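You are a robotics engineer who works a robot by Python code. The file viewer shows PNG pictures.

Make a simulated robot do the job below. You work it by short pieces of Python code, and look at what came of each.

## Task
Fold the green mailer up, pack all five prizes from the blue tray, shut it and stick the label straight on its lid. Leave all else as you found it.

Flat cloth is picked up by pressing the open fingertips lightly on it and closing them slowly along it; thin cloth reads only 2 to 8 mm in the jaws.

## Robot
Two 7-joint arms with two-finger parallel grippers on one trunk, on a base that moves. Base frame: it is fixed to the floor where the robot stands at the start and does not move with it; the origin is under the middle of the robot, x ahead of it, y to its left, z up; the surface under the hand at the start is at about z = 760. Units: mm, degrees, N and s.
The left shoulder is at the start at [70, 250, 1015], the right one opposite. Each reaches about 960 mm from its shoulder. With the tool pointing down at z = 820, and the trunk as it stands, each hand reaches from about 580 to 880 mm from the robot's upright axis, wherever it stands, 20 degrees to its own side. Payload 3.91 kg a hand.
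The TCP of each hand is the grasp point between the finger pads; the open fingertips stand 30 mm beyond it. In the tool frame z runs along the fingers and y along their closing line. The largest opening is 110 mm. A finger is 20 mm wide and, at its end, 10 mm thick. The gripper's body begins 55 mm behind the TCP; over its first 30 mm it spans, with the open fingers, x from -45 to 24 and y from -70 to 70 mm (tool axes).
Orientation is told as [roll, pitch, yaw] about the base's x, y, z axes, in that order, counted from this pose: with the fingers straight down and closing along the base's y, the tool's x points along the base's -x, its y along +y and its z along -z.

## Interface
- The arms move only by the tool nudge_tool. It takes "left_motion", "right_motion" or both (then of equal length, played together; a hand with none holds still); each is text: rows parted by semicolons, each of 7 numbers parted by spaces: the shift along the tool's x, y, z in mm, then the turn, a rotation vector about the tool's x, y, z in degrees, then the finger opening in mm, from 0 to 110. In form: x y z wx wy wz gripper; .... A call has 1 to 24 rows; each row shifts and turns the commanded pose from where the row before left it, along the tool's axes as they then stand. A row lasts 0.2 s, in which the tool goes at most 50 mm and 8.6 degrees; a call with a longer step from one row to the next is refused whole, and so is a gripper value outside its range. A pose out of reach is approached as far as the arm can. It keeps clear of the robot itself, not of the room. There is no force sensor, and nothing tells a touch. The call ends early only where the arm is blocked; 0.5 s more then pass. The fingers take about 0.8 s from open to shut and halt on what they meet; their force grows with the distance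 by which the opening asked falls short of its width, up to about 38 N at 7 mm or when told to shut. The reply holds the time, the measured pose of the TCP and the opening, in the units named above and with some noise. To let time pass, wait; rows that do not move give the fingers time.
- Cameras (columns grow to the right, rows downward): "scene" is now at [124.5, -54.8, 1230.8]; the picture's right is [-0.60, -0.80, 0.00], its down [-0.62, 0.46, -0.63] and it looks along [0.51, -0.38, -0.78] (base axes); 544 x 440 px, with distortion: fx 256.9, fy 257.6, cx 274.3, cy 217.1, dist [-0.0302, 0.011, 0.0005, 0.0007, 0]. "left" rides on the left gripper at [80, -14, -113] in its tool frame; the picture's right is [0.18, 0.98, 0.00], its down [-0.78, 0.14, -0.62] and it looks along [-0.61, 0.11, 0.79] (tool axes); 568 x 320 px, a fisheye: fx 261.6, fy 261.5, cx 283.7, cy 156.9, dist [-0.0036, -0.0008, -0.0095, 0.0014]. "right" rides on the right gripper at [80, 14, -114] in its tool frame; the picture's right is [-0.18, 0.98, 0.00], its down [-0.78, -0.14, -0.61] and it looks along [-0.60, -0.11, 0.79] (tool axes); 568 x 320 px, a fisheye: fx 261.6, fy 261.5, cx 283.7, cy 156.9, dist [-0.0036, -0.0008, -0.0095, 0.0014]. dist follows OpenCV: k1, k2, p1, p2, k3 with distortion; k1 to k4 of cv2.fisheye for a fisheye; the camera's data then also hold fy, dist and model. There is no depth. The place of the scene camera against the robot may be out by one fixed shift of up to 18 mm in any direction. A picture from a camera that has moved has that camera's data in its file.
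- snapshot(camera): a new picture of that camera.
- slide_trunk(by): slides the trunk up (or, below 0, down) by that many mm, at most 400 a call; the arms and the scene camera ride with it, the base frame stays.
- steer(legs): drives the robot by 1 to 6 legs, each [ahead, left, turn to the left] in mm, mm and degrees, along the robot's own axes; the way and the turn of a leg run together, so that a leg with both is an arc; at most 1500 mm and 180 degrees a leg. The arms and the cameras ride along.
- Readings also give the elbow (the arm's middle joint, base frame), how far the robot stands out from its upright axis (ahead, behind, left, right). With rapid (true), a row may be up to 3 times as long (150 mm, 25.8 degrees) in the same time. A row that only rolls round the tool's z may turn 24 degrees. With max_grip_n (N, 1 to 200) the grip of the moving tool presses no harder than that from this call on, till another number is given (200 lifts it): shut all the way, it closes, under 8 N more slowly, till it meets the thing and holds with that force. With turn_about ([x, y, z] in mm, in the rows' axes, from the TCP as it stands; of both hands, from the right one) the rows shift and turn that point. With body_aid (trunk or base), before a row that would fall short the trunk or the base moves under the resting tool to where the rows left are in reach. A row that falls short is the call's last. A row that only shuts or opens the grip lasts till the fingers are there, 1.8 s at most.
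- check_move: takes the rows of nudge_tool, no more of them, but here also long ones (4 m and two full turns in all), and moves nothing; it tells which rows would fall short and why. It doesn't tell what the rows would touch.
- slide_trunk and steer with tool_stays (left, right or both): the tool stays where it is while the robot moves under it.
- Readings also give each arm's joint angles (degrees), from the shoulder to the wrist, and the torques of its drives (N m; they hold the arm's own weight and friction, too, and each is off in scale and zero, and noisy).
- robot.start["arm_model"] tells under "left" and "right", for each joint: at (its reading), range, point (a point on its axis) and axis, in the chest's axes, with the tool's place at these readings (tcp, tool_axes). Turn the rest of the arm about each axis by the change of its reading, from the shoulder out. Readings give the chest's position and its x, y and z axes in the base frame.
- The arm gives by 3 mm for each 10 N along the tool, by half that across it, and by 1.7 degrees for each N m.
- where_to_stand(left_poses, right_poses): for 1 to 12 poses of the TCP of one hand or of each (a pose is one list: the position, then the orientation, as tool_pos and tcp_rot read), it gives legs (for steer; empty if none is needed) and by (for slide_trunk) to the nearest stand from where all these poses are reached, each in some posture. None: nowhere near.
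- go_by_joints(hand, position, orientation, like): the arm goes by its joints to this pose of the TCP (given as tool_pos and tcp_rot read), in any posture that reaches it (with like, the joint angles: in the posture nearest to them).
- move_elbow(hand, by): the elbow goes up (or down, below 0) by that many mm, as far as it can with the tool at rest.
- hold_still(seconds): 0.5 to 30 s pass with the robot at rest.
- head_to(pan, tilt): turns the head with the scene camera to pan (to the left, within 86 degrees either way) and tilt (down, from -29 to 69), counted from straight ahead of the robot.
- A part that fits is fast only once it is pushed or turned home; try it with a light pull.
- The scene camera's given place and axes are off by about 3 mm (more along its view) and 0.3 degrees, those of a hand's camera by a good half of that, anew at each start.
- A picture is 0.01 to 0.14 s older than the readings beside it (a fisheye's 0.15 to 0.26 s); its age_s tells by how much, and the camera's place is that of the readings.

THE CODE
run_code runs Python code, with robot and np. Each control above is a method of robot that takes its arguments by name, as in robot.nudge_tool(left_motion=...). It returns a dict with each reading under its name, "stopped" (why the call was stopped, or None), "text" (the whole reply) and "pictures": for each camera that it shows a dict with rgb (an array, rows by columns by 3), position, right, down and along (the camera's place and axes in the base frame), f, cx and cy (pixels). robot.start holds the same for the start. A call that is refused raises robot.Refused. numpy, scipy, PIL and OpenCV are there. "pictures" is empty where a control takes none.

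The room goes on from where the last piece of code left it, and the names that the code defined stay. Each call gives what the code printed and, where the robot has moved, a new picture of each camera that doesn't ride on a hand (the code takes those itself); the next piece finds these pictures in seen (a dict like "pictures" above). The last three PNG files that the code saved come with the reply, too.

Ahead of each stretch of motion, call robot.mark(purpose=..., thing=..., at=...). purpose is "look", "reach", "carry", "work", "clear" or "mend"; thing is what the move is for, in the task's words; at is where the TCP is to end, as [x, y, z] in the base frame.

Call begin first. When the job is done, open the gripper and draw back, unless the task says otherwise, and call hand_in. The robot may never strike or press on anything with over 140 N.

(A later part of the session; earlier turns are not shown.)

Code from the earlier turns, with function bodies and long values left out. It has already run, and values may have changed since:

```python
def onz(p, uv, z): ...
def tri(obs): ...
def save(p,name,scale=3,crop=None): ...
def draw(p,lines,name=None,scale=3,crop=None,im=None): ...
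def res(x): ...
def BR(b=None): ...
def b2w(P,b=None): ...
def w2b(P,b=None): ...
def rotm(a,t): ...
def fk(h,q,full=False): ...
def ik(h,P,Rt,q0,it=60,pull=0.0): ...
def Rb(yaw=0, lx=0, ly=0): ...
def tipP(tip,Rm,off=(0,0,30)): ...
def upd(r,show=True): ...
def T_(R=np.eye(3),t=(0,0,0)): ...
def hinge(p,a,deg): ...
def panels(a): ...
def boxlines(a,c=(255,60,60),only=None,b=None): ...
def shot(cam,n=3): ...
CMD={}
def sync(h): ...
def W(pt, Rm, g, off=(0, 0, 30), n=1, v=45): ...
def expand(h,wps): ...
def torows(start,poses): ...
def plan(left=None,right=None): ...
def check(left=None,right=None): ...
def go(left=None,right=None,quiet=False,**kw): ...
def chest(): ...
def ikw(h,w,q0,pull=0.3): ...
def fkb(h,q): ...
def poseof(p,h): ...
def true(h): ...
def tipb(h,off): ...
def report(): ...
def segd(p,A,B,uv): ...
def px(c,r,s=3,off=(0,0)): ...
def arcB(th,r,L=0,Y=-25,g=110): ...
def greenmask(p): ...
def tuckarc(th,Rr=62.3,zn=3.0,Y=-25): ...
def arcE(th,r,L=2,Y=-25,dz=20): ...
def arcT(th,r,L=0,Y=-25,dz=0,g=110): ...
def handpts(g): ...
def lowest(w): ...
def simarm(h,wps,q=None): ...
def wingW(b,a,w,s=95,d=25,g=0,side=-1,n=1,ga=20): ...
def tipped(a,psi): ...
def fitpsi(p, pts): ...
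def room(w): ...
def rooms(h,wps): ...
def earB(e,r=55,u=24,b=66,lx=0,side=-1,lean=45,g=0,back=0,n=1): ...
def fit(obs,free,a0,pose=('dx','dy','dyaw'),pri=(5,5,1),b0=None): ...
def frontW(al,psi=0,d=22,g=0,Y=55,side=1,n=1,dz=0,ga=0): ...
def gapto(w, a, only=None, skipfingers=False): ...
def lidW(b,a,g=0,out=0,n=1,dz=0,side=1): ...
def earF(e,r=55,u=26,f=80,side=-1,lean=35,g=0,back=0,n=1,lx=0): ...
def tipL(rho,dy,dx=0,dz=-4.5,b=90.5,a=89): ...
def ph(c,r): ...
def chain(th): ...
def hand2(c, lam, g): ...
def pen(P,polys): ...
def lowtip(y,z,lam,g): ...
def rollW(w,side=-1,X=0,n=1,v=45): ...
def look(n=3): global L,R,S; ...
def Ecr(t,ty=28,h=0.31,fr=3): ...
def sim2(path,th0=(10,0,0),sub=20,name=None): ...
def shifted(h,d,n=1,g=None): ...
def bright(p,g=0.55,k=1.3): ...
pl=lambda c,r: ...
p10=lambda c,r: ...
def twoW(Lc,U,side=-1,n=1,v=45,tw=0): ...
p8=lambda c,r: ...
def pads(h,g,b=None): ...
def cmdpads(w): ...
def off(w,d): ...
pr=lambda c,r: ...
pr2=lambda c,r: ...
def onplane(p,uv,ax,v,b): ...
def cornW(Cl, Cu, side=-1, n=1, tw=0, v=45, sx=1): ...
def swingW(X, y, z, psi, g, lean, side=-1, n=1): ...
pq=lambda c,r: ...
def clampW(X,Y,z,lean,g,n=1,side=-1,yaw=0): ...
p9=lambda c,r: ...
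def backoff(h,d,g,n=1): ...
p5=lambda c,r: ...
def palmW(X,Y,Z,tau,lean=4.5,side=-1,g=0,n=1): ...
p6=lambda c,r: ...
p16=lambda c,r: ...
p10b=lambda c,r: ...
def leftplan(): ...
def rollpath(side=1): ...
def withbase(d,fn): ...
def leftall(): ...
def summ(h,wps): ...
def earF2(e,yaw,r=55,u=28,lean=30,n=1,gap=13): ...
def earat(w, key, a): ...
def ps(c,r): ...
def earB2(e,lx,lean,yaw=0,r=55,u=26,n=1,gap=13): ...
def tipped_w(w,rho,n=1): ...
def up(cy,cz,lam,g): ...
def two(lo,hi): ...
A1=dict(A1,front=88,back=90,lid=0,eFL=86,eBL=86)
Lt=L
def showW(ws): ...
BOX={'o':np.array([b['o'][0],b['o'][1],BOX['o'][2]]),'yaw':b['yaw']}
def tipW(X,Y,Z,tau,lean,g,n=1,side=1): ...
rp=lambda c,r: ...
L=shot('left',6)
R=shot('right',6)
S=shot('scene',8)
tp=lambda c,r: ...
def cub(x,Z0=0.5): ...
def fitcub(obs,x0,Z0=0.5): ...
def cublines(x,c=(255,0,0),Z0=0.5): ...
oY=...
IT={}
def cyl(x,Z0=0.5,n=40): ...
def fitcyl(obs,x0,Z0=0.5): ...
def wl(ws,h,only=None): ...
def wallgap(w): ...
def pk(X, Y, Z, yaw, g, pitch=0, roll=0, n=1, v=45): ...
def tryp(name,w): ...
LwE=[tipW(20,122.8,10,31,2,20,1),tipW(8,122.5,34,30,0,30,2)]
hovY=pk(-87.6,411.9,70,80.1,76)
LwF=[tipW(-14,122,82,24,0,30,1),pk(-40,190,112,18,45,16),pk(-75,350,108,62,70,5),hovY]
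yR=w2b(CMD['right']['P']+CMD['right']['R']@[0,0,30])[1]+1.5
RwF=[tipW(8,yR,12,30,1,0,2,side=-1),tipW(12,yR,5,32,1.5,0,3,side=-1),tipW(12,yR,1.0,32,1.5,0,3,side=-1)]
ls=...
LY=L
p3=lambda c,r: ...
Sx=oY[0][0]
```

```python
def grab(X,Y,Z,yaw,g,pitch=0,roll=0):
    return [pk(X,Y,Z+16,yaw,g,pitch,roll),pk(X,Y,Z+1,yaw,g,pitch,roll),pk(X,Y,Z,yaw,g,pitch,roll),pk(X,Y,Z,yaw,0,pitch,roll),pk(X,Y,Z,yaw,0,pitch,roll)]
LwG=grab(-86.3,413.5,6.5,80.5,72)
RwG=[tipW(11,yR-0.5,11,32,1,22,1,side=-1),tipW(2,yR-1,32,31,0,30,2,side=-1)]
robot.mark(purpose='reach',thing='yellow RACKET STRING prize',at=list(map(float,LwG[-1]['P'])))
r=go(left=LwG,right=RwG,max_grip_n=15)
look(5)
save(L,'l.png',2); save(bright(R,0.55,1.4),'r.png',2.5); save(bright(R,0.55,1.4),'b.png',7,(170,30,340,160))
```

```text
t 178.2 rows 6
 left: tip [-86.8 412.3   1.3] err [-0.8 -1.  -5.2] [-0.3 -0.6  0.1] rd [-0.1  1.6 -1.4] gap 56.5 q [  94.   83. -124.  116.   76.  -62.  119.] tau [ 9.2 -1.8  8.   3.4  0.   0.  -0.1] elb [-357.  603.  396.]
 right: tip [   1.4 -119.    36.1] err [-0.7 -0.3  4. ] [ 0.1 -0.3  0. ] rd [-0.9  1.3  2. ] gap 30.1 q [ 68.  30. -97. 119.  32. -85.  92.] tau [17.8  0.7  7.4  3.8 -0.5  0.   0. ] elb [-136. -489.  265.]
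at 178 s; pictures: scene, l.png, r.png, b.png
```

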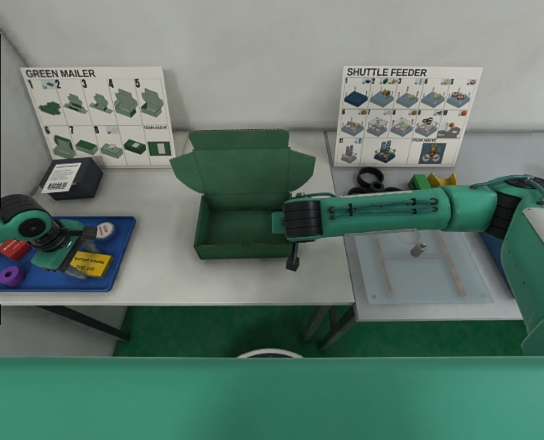

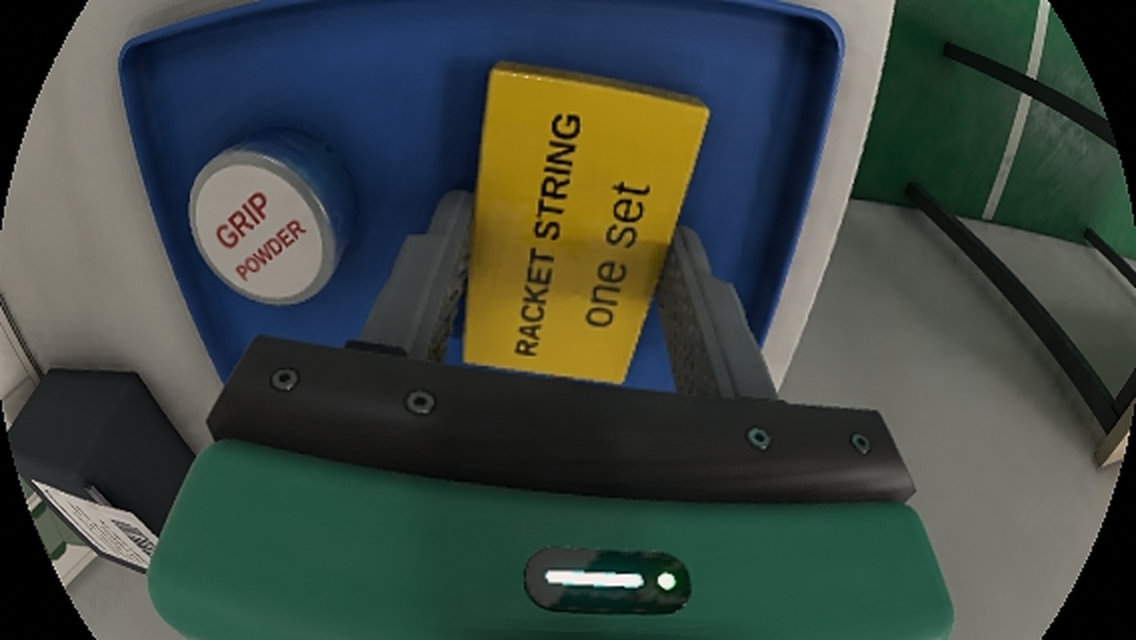

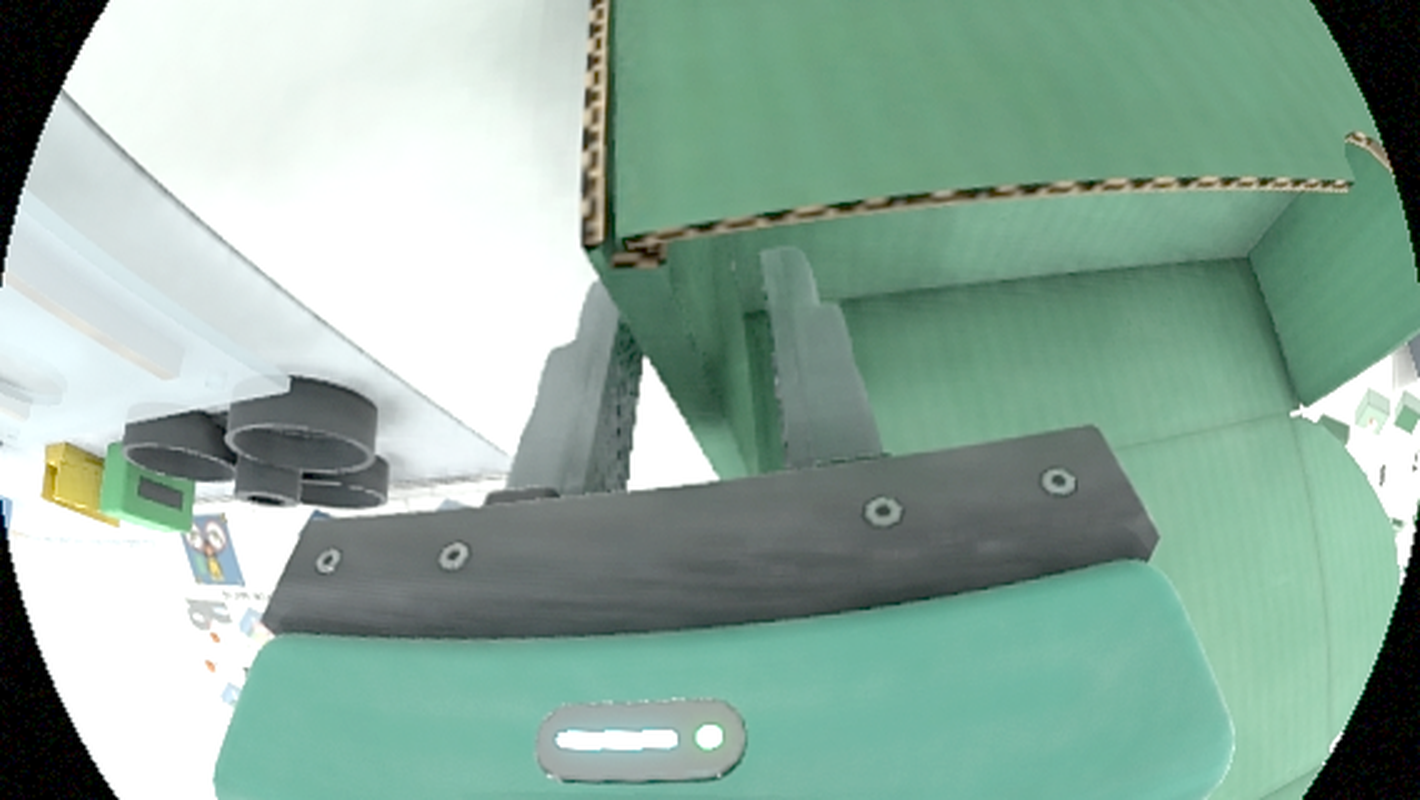

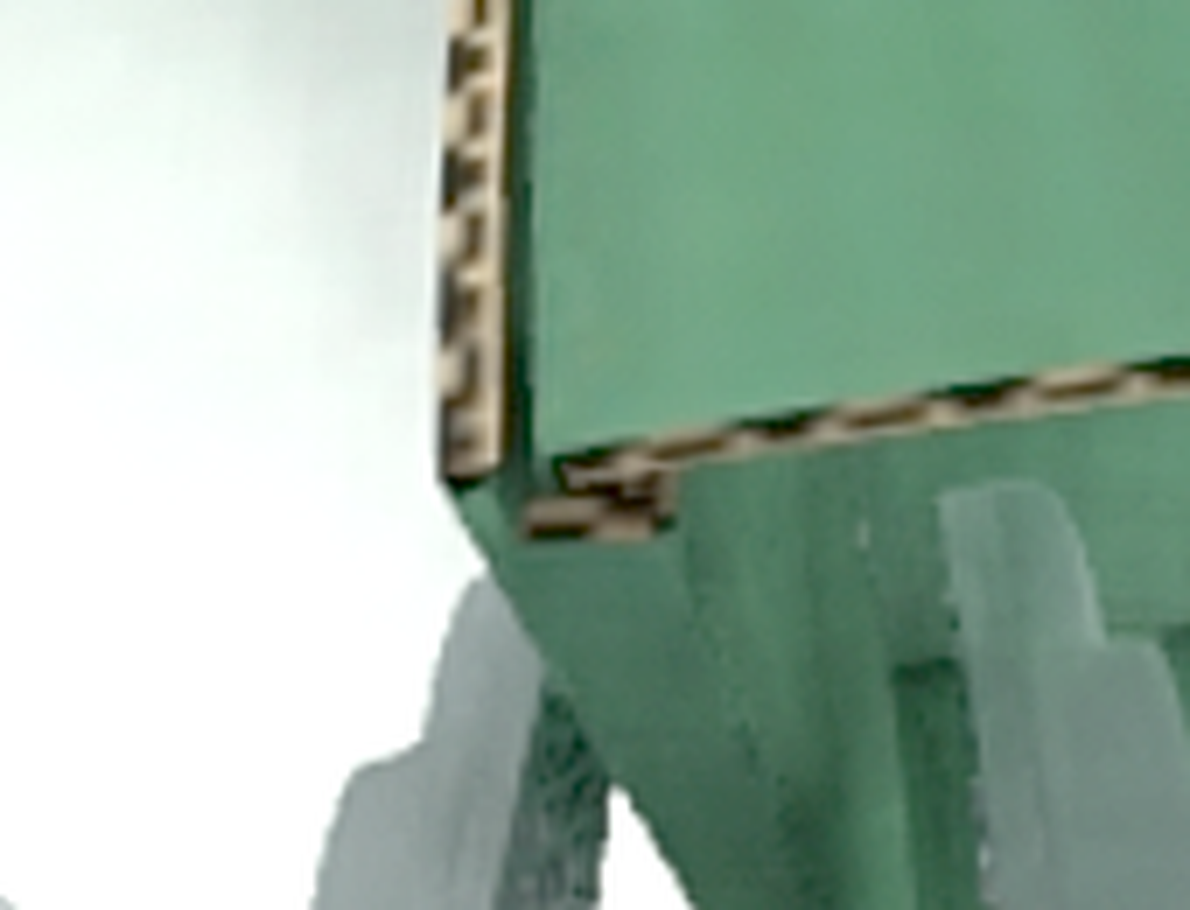

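```python
LP=L
def carry(X0,Y0,yaw0,X,Y,Z,yaw1=0,Zc=104,p0=0,p1=0):
    f=lambda t: yaw0+(yaw1-yaw0)*t; p=lambda t: p0+(p1-p0)*t
    ws=[pk(X0,Y0-3,42,f(0.03),0,p(0)),pk(X0+(-25-X0)*0.35,Y0-0.3*(Y0-190)-20,Zc-14,f(0.3),0,p(0.3)),pk(-22,190,Zc,f(0.72),0,p(0.7))]
    if Y<20: ws+=[pk(X-6,(Y+70)/2+22,Zc-2,f(0.97),0,p1),pk(X,Y+8,max(Z+28,68),yaw1,0,p1)]
    else: ws+=[pk(X-5,Y+14,Zc-4,f(0.97),0,p1),pk(X,Y+1,62,yaw1,0,p1)]
    return ws+[pk(X,Y,Z+14,yaw1,0,p1),pk(X,Y,Z+1.5,yaw1,0,p1),pk(X,Y,Z,yaw1,0,p1)]
LwH=carry(-86.3,413.5,80.5,5,-55,2)
pre=wingW(87.6,88.5,5,s=112,d=38,g=30,side=-1,ga=70); pre2=dict(pre,P=pre['P']-pre['R'][:,2]*58)
RwH=[tipW(-20,-122,84,24,0,30,side=-1),W([-8,-165,175],Rb(32,-12,-10),30),W([35,-178,240],Rb(66,-3,-18),30),pre2]
summ('left',LwH); summ('right',RwH); check(LwH,RwH); rooms('right',RwH)
E,n=plan(LwH,RwH)
print([gapto(p,A1,['lid','wL','tuck','front','iL','iR','back']) for p in E['left']])
print([gapto(p,A1,['lid','wR','tuck','front']) for p in E['right']])
print([round(np.linalg.norm((a['P']+handpts(58)@a['R'].T)[::3,None]-(b_['P']+handpts(30)@b_['R'].T)[None,::3],axis=2).min()) for a,b_ in zip(E['left'],E['right'])])
```

```text
elbow Y 229.0 541.0 err 0.0 q min [  85.   15. -119.   95.   78.  -75.   84.] max [  98.   85. -108.  123.   89.  -68.  116.] step [3. 6. 2. 5. 2. 2. 4.]
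  elbow Y -623.0 -546.0 err 0.0 q min [ 70.  31. -95.  97.  40. -88. -29.] max [ 88.  44. -80. 124. 100. -77.  91.] step [ 4.  4.  2.  4.  8.  4. 12.]
19 rows: every row is in reach
right 14 rows, least clearance {'table': 56, 'wall': 308, 'poster': 249, 'own': 319}
[{}, {}, {}, {}, {}, {}, {}, {}, {}, {'tuck': 30, 'iL': 37}, {'tuck': 23, 'iL': 29}, {'lid': 44, 'tuck': 21, 'iL': 45}, {'lid': 40, 'tuck': 20}, {'lid': 37, 'tuck': 16}, {'lid': 35, 'tuck': 18}, {'lid': 33, 'tuck': 17}, {'lid': 32, 'tuck': 16, 'iR': 27}, {'lid': 32, 'tuck': 20, 'iR': 15}, {'lid': 32, 'tuck': 20, 'iR': 13}]
[{}, {}, {}, {}, {}, {}, {}, {}, {'wR': 40}, {'wR': 40}, {}, {'wR': 40}, {'wR': 38}, {'wR': 40}, {'wR': 40}, {'wR': 40}, {'wR': 40}, {'wR': 40}, {'wR': 40}]
[360, 333, 324, 314, 305, 299, 289, 281, 268, 240, 207, 169, 128, 94, 66, 60, 58, 64, 64]
at 178 s; pictures: scene
```

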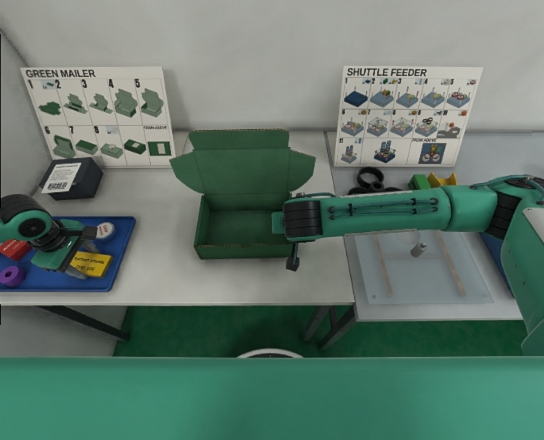

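```python
LwH=carry(-86.3,413.5,80.5,0,-54,2)
robot.mark(purpose='carry',thing='yellow RACKET STRING prize',at=list(map(float,LwH[-1]['P'])))
r=go(left=LwH,right=RwH)
look(4)
save(bright(L,0.7,1.2),'l.png',2.5); save(bright(R,0.7,1.2),'r.png',2.5); save(S,'s.png',4,(80,30,400,310))
```

```text
t 183.0 rows 19
 left: tip [ -2.3 -55.2   2. ] err [-2.6 -1.  -0. ] [-0.3 -0.5  0. ] rd [-1.3 -0.9  1.1] gap 56.5 q [  84.   16. -112.   98.   80.  -68.   87.] tau [21.7 -1.5  8.9  2.  -0.1 -0.2  0. ] elb [-48. 287. 363.]
 right: tip [  78.4 -166.8  241.1] err [-3.   2.7  1.8] [ 0.2  0.  -0.1] rd [-0.8  1.6  0.1] gap 30.1 q [ 85.  39. -78.  98.  98. -83. -28.] tau [22.4  0.   9.7  0.7  0.3  0.2 -0. ] elb [-143. -537.  383.]
at 183 s; pictures: scene, l.png, r.png, s.png
```

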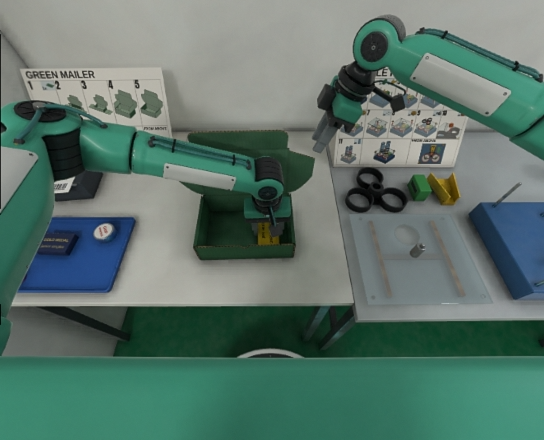

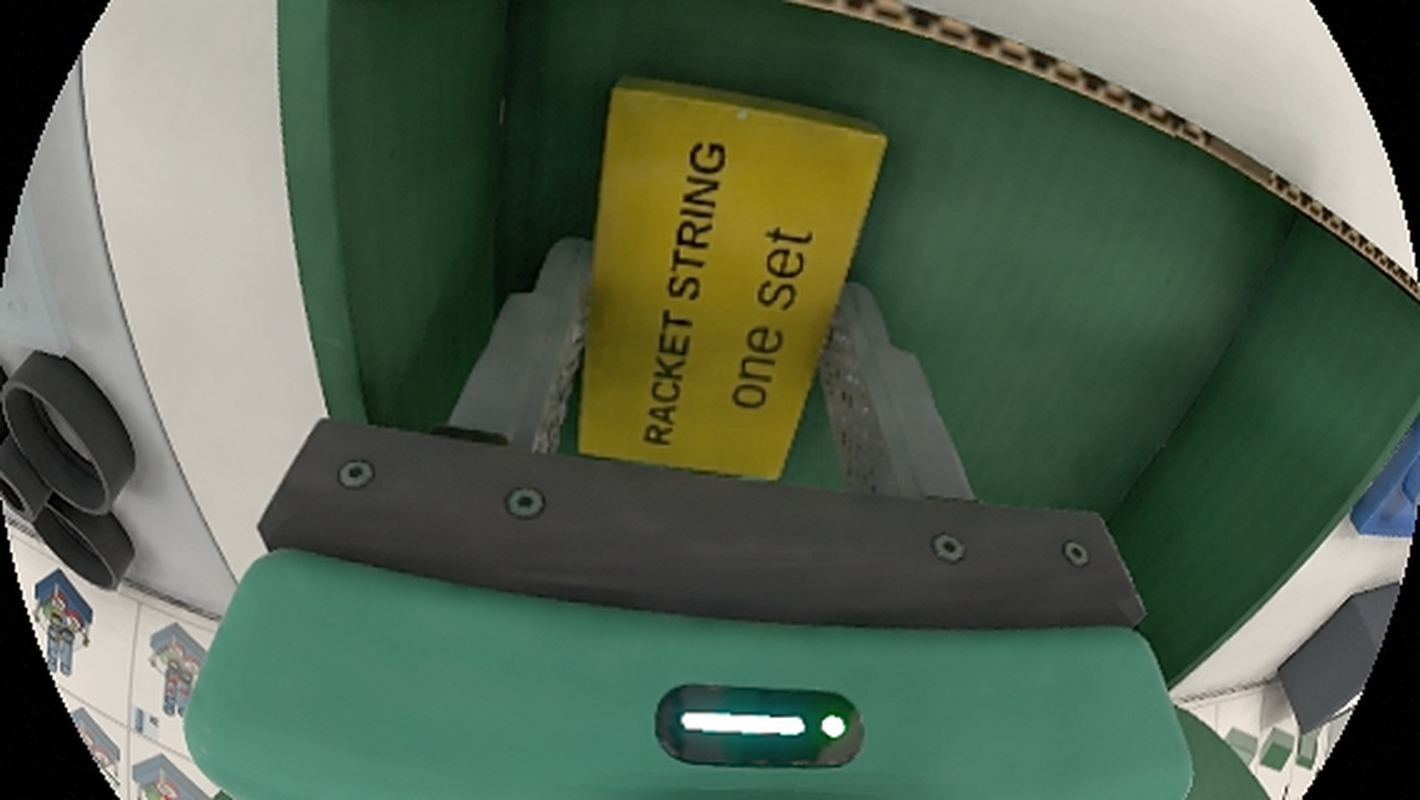

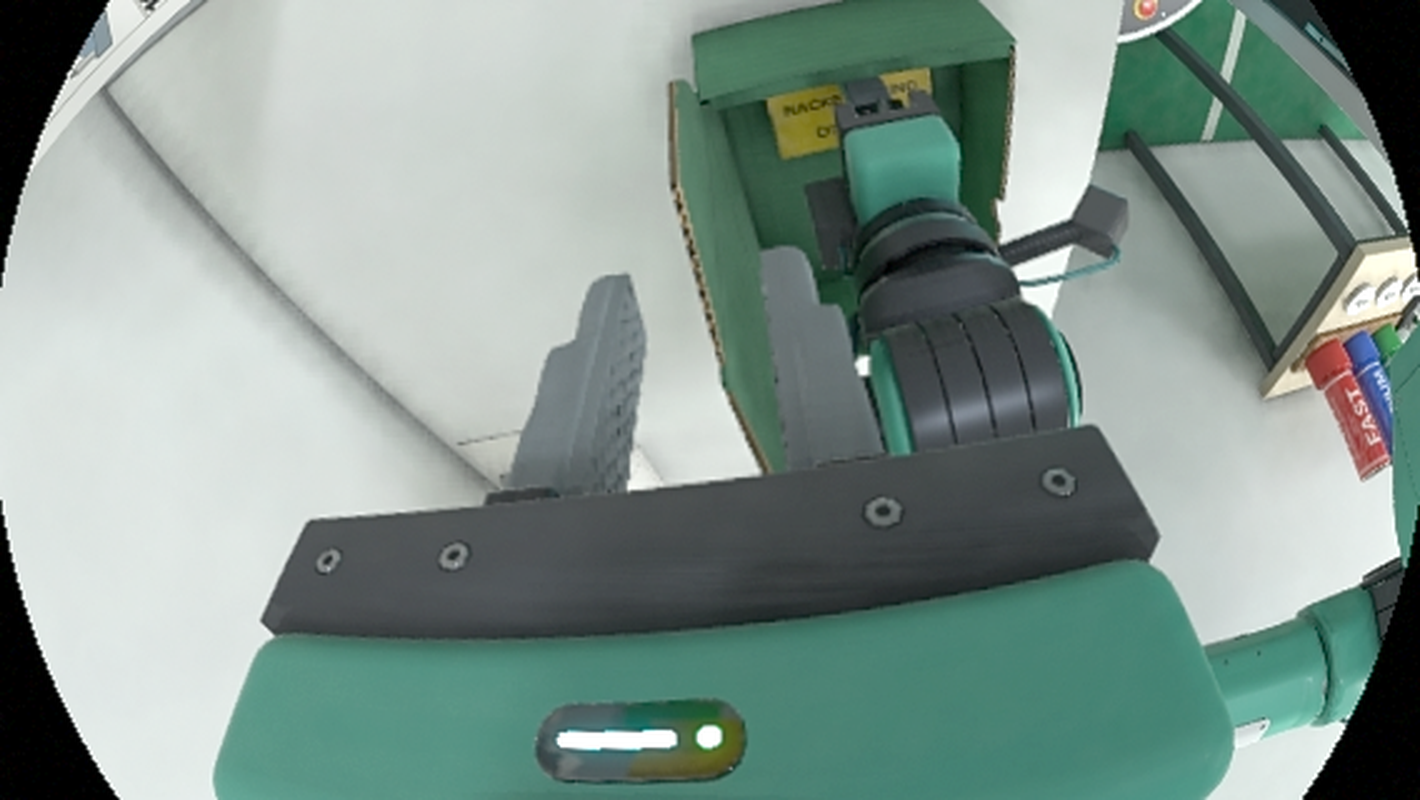

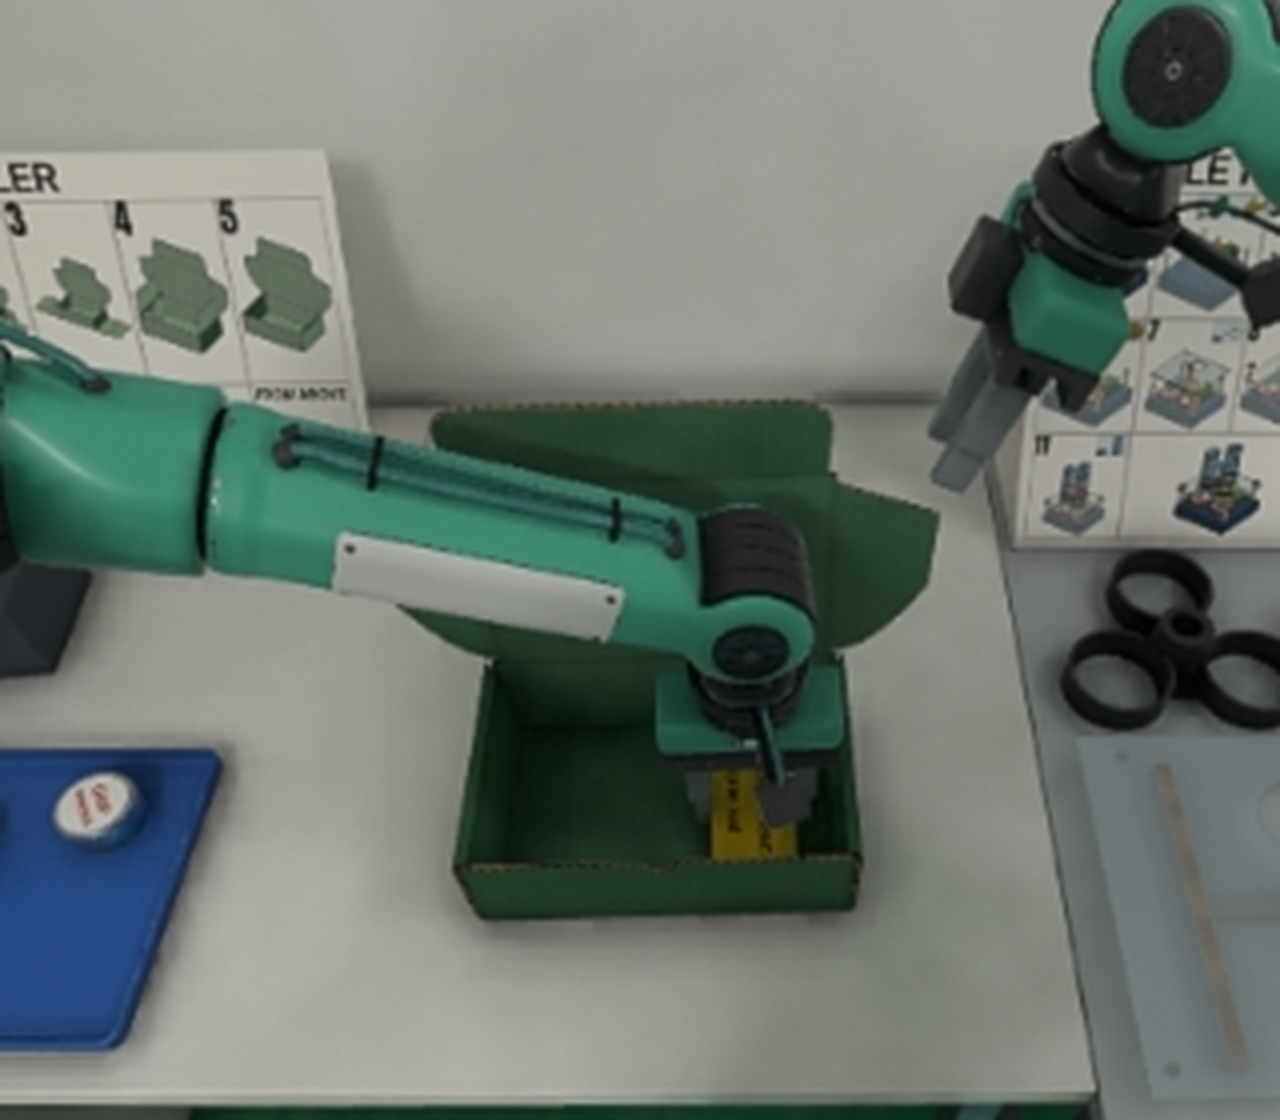

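```python
obs=[(S,'front',2,ps(459,866)),(S,'front',3,ps(481,918)),(S,'front',1,ps(858,858)),(S,'front',0,ps(850,909)),
(S,'lid',1,ps(836,474)),(S,'wR',5,ps(939,515)),(S,'back',2,ps(487,661)),
(R,'wR',5,ph(674,187)),(R,'wR',4,ph(672,83)),(R,'lid',1,ph(724,383)),(R,'oR',3,ph(1015,43)),(R,'oR',2,ph(694,70))]
a,b=fit(obs[:7],['front','back','lid','wR'],A1,pose=('dx','dy','dyaw'),pri=(8,8,2))
a,b=fit(obs,['front','back','lid','wR'],A1,pose=('dx','dy','dyaw'),pri=(8,8,2))
draw(bright(S,0.8,1.15),boxlines(a,b=b),'a.png',4,(120,110,340,290)); draw(bright(R,0.7,1.2),boxlines(a,b=b),'b.png',5,(220,0,480,200)); draw(bright(L,0.7,1.2),boxlines(a,b=b),'c.png',2)
```

```text
{'front': 89.7, 'back': 88.7, 'lid': -0.1, 'wR': 2.1, 'dx': 0.6, 'dy': 3.0, 'dyaw': -0.3} res [-0.2  0.5  1.1  0.4 -0.9 -0.4 -0.8 -0.1 -0.  -0.   0.2 -0.   0.8  0.1]
{'front': 90.4, 'back': 88.0, 'lid': 0.1, 'wR': 2.2, 'dx': -0.1, 'dy': 5.0, 'dyaw': -0.2} res [-1.   0.5  0.4  0.7 -1.7 -0.5 -1.4  0.1 -1.  -0.4 -0.7 -0.4  0.   0.1 -0.9 -4.8 -0.6 -2.4 -0.4 -1.6 -0.3 -1.7  2.4 10.8]
at 183 s; pictures: a.png, b.png, c.png
```

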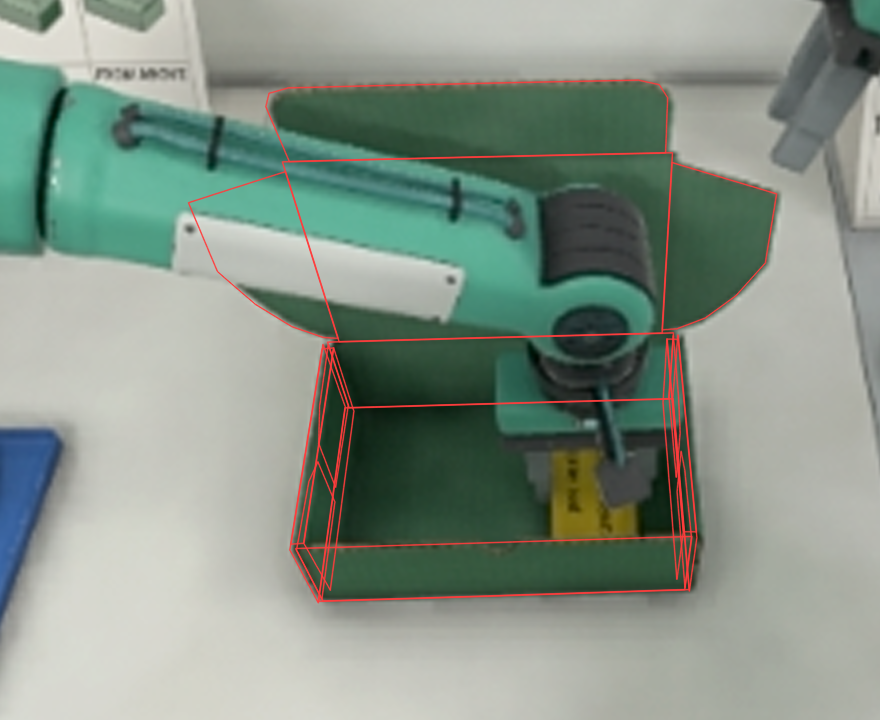

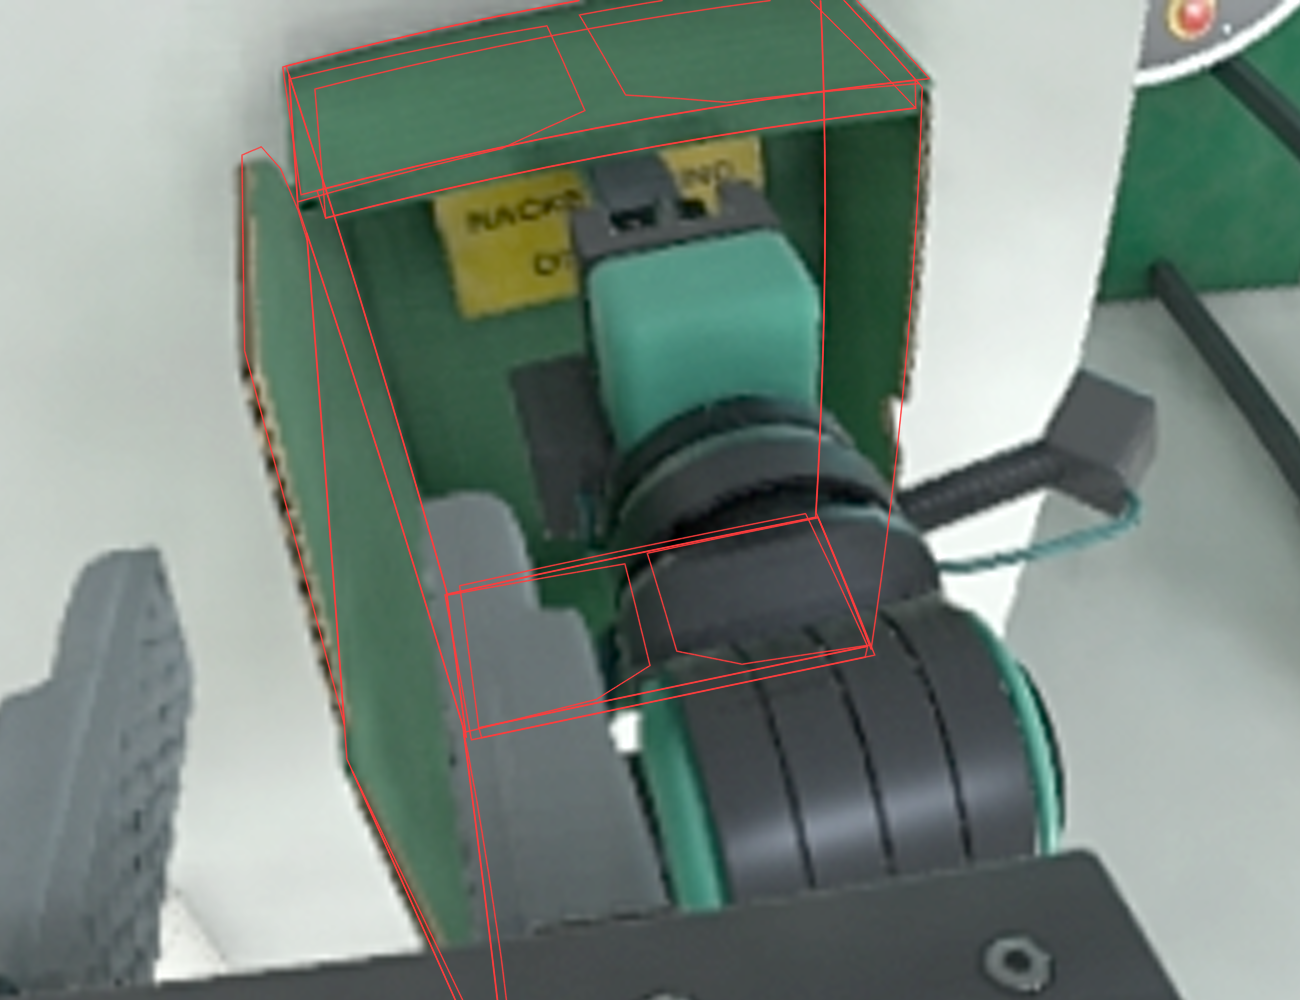

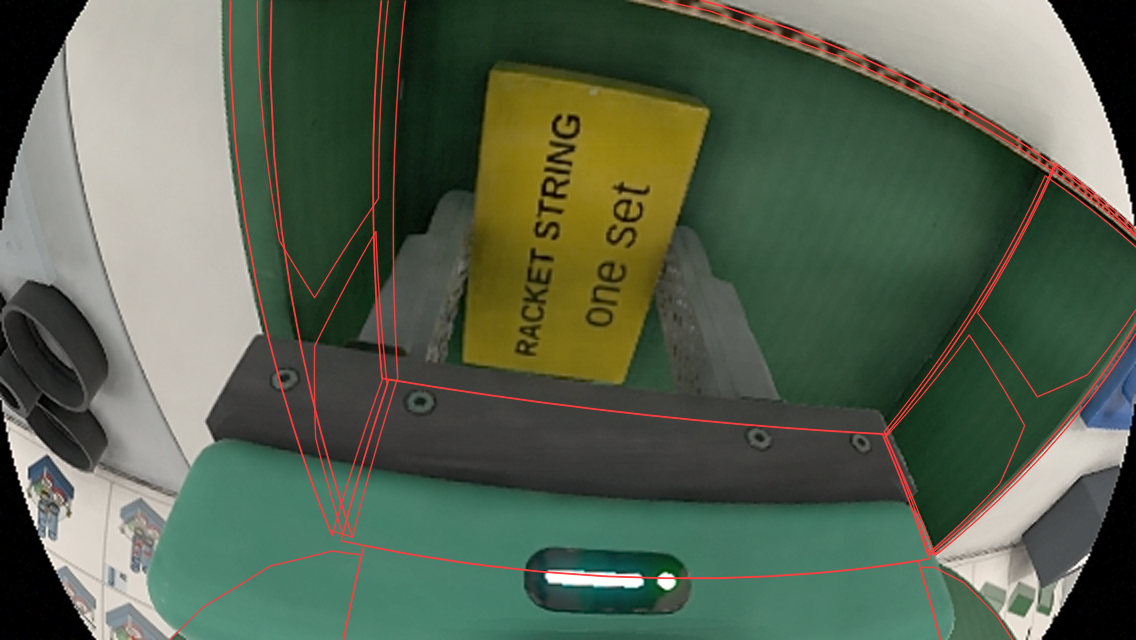

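```python
def leave(X0,Y0,Z0,g0,X,Y,yaw,g,Zh=72,p0=0,p1=0,roll=0,yaw0=0):
    f=lambda t: yaw0+(yaw-yaw0)*t; p=lambda t: p0+(p1-p0)*t
    ws=[pk(X0,Y0,Z0,yaw0,g0,p0),pk(X0,Y0+1,Z0+38,yaw0,g0,p0)]
    if Y0<20: ws+=[pk(X0-6,Y0+28,max(88,Z0+55),f(0.05),g0,p0),pk(-16,80,104,f(0.25),(g0+g)/2,p(0.2))]
    else: ws+=[pk(X0-6,Y0+3,92,f(0.04),g0,p0),pk(-14,Y0+40,106,f(0.14),(g0+g)/2,p(0.2))]
    return ws+[pk(X+(-20-X)*0.2,Y-70,100,f(0.88),g,p(0.9),roll*0.9),pk(X,Y,Zh,yaw,g,p1,roll)]
LwI=leave(0,-54,2,67,-22,523,85.2,74)
summ('left',LwI); check(LwI); print([gapto(p,A1,['lid','wL','tuck','front','iL','iR','back']) for p in expand('left',LwI)])
robot.mark(purpose='clear',thing='yellow RACKET STRING prize',at=list(map(float,LwI[1]['P'])))
r=go(left=LwI[:1],quiet=True)
robot.mark(purpose='reach',thing='navy GOLD MEDAL prize',at=list(map(float,LwI[-1]['P'])))
r=go(left=LwI[1:])
look(4)
ls=sum([cublines(IT[k],(255,255,255)) for k in('navy','red')],[])+[(b2w(c),(255,255,255)) for k in('tin','tape') for c in cyl(IT[k])]
draw(bright(L,0.8,1.15),ls,'l.png',3); save(bright(R,0.7,1.2),'r.png',2.5); save(S,'s.png',4,(80,30,400,310))
```

```text
elbow Y 231.0 540.0 err 0.0 q min [  85.   16. -115.   96.   82.  -76.   86.] max [  99.   85. -107.  119.   88.  -68.  105.] step [3. 6. 2. 5. 2. 3. 4.]
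18 rows: every row is in reach
[{'lid': 37, 'tuck': 25, 'iR': 13}, {'lid': 38, 'tuck': 22, 'iR': 14}, {'lid': 42, 'tuck': 22, 'iR': 31}, {'lid': 44, 'tuck': 22}, {'tuck': 23}, {'tuck': 23, 'iL': 35}, {'tuck': 22, 'iL': 30}, {'tuck': 20, 'iL': 36}, {'iL': 30}, {}, {}, {}, {}, {}, {}, {}, {}, {}]
t 188.0 rows 17
 left: tip [-22.1 524.3  68.9] err [-0.5  1.4 -3.1] [-0.2 -0.7  0.1] rd [-1.3  3.  -2.2] gap 73.1 q [  91.   86. -109.   99.   87.  -72.  102.] tau [10.9 -0.  10.4  2.  -0.  -0.1  0. ] elb [-373.  607.  402.]
 right: tip [  77.4 -165.9  241.8] err [-4.1  3.6  2.6] [ 0.1 -0.  -0.1] rd [-3.1  3.   1.9] gap 30.1 q [ 85.  39. -78.  98.  98. -83. -28.] tau [22.3  0.5  9.6  0.4  0.3  0.2 -0. ] elb [-143. -537.  383.]
at 188 s; pictures: scene, l.png, r.png, s.png
```

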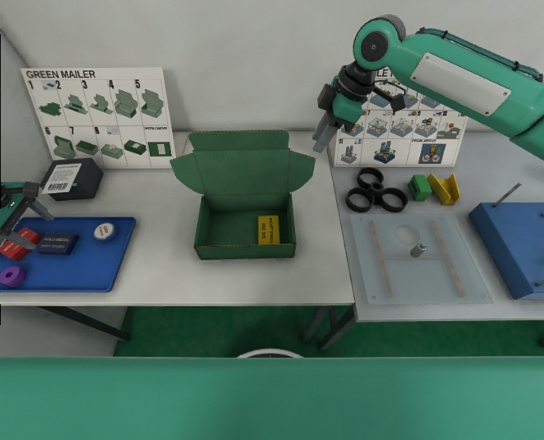

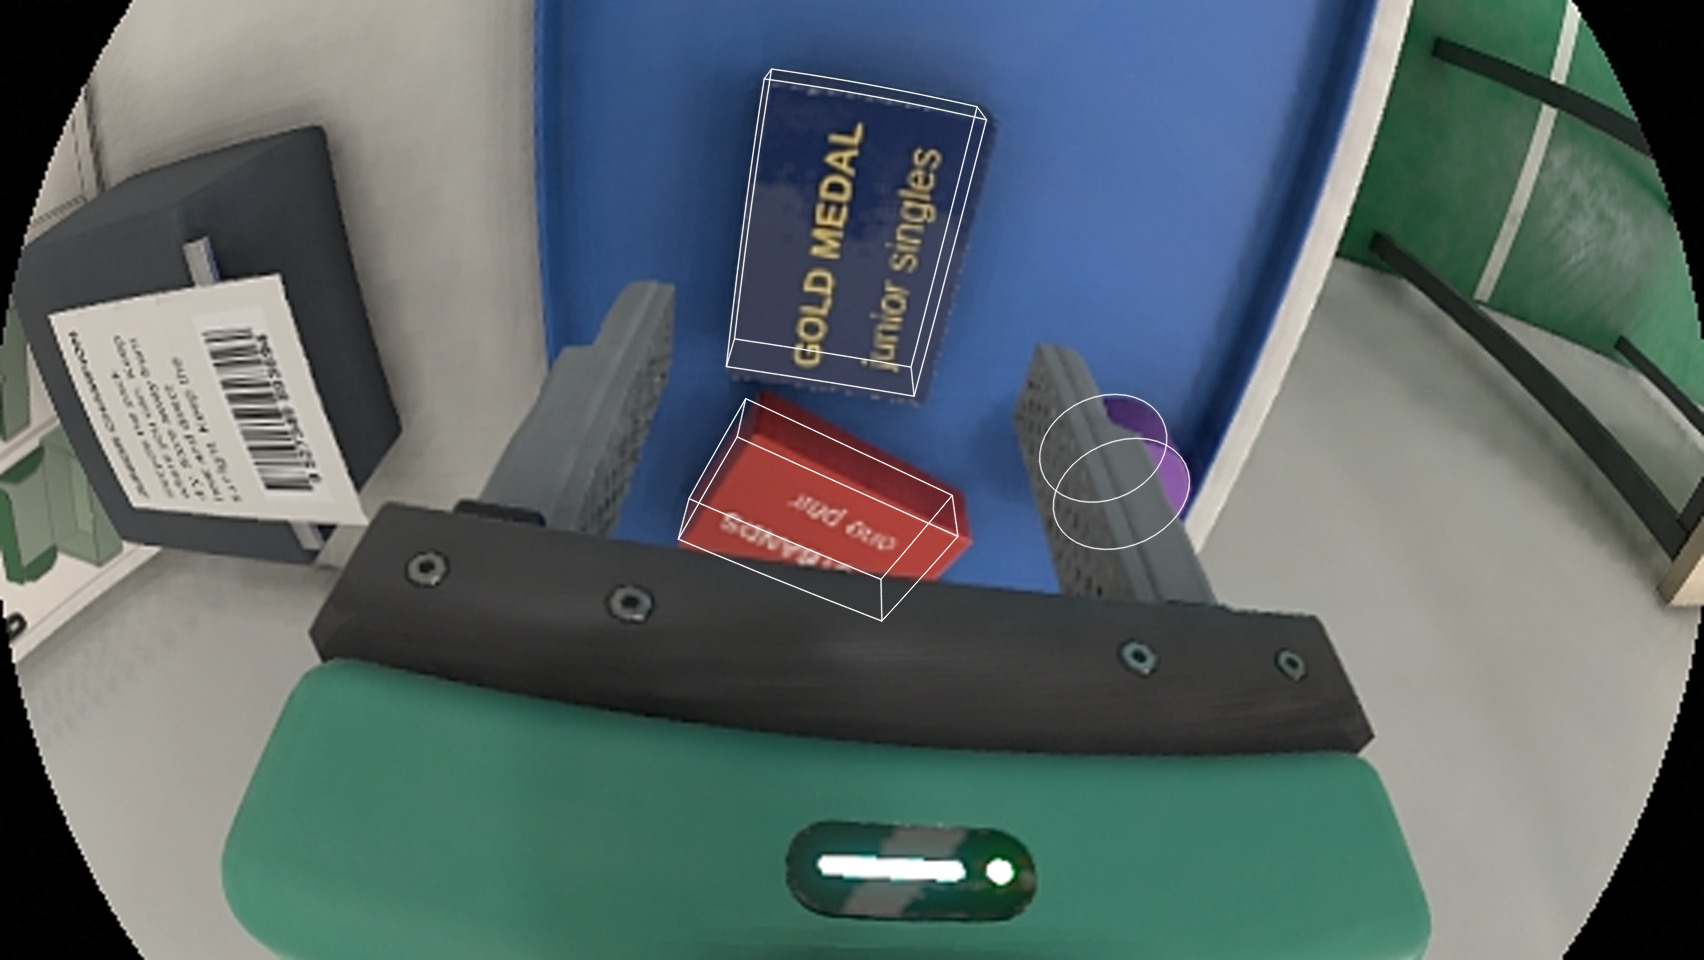

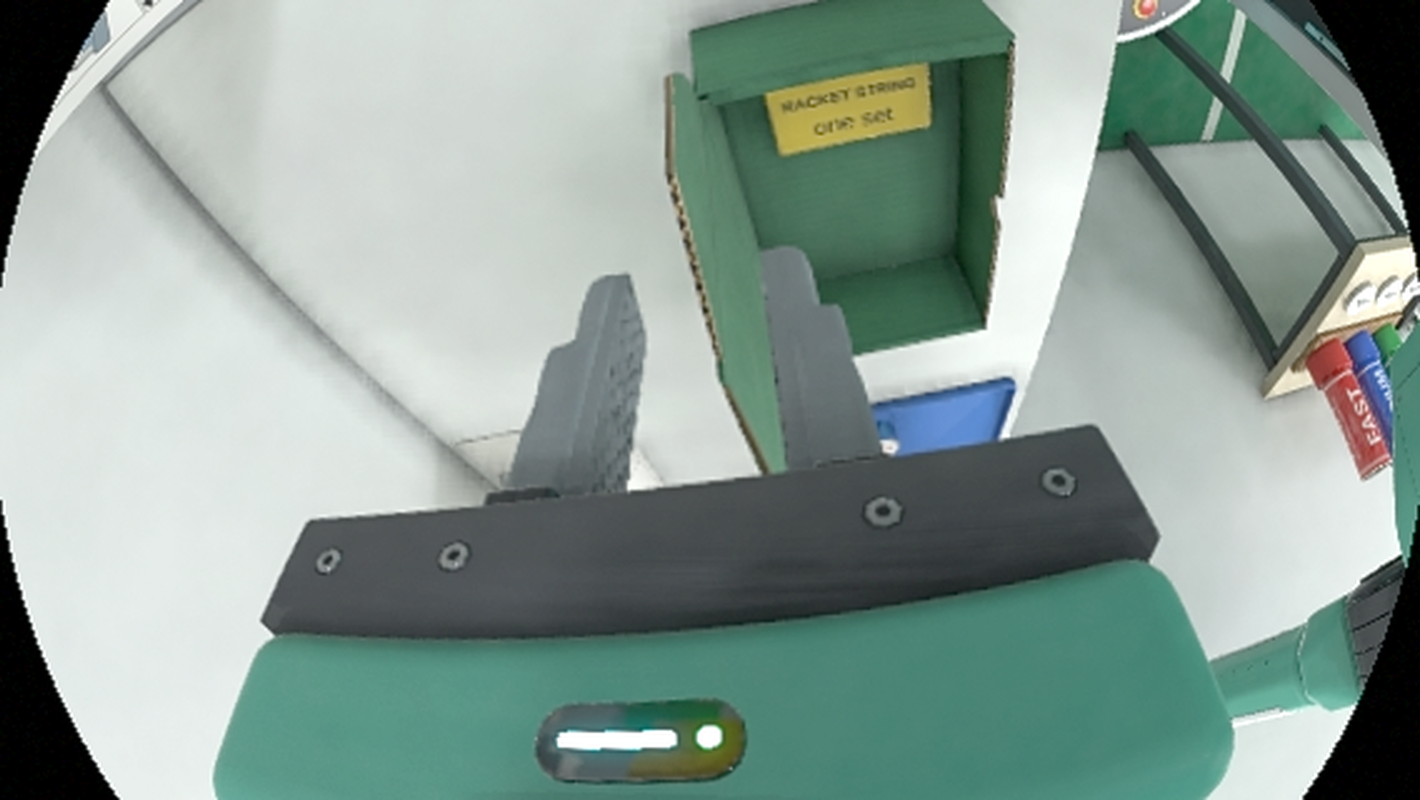

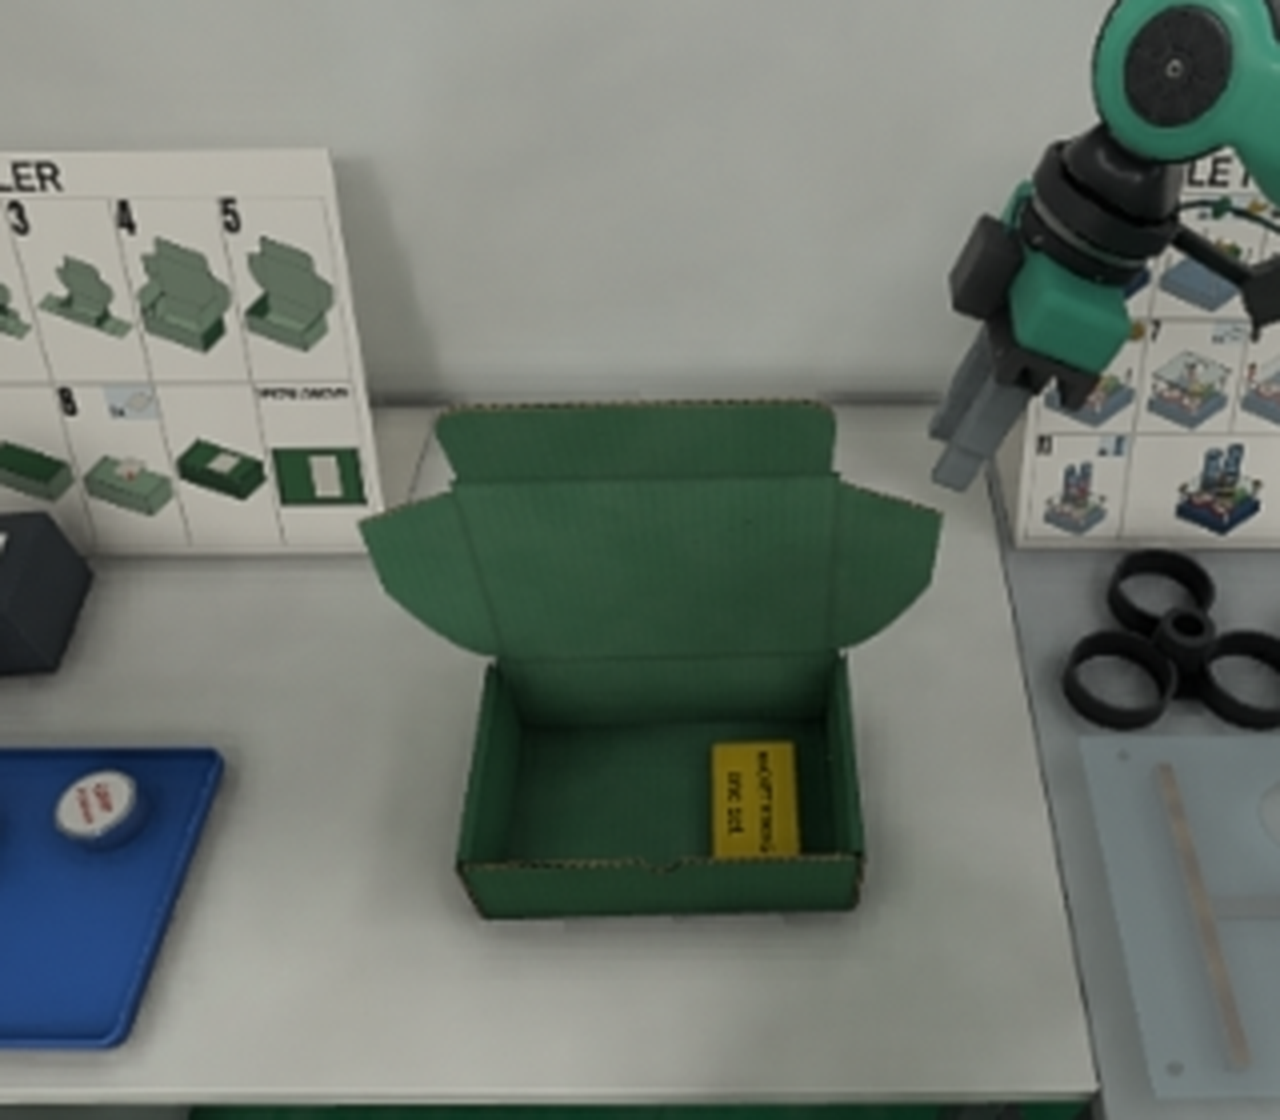

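```python
LN=shot('left',8); SN=S
IT['navy']=fitcub([(Sx,0,tp(365,252)),(Sx,1,tp(600,260)),(Sx,2,tp(516,400)),(Sx,3,tp(275,392)),(Sx,6,tp(548,430)),(Sx,5,tp(628,285)),(LN,1,p3(766,83)),(LN,2,p3(993,125)),(LN,3,p3(920,406)),(LN,0,p3(727,378)),(LY,2,p3(741,475)),(LY,6,p3(741,445))],IT['navy'])
IT['red']=fitcub([(Sx,1,tp(192,204)),(Sx,2,tp(285,257)),(Sx,3,tp(80,450)),(Sx,6,tp(330,288)),(Sx,7,tp(130,485)),(LN,2,p3(750,435)),(LN,3,p3(971,543)),(LN,6,p3(760,394)),(LN,7,p3(961,496)),(LN,1,p3(679,545))],IT['red'])
x=IT['navy']
LwJ=grab(x[0]+0.5,x[1]-0.5,7.5,90+x[2],72)
robot.mark(purpose='reach',thing='navy GOLD MEDAL prize',at=list(map(float,LwJ[-1]['P'])))
r=go(left=LwJ)
look(4); LN2=L
save(bright(L,0.8,1.15),'l.png',2.5); save(bright(LN,0.8,1.15),'a.png',8,(0,30,150,200)); save(bright(LN2,0.8,1.15),'b.png',8,(0,100,150,270))
```

```text
[-21.  525.   -4.4  85.8  56.5  16.6] res [-1.1  0.1 -0.6  0.2 -0.3  1.  -1.6  0.8 -0.2  0.1 -0.4  0.2 -0.5 -0.5 -0.6 -1.  -0.6 -0.4  0.3 -0.7 -0.7  0.8  1.4  0.4]
[-21.5 621.7  64.   79.8  52.1  24. ] res [-1.3  0.7 -0.   0.6 -1.9  0.8  0.8  1.2 -0.5  0.4 -0.2  0.1 -1.  -0.6 -0.6 -0.7 -0.  -0.4  0.2 -0.2]
t 190.3 rows 6
 left: tip [-19.4 522.7   4.8] err [ 0.7 -1.5 -2.7] [-0.4 -0.7  0.1] rd [-0.3 -1.6 -1.3] gap 57.4 q [  88.   81. -116.   95.   87.  -62.  102.] tau [11.  -0.7 10.   1.3 -0.   0.1  0. ] elb [-345.  601.  397.]
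 right: tip [  77.4 -165.9  241.8] err [-4.1  3.6  2.6] [ 0.1 -0.  -0.1] rd [-3.1  3.   1.9] gap 30.1 q [ 85.  39. -78.  98.  98. -83. -28.] tau [22.2  0.2  9.6  1.2  0.2  0.2 -0. ] elb [-143. -537.  383.]
at 190 s; pictures: scene, l.png, a.png, b.png
```

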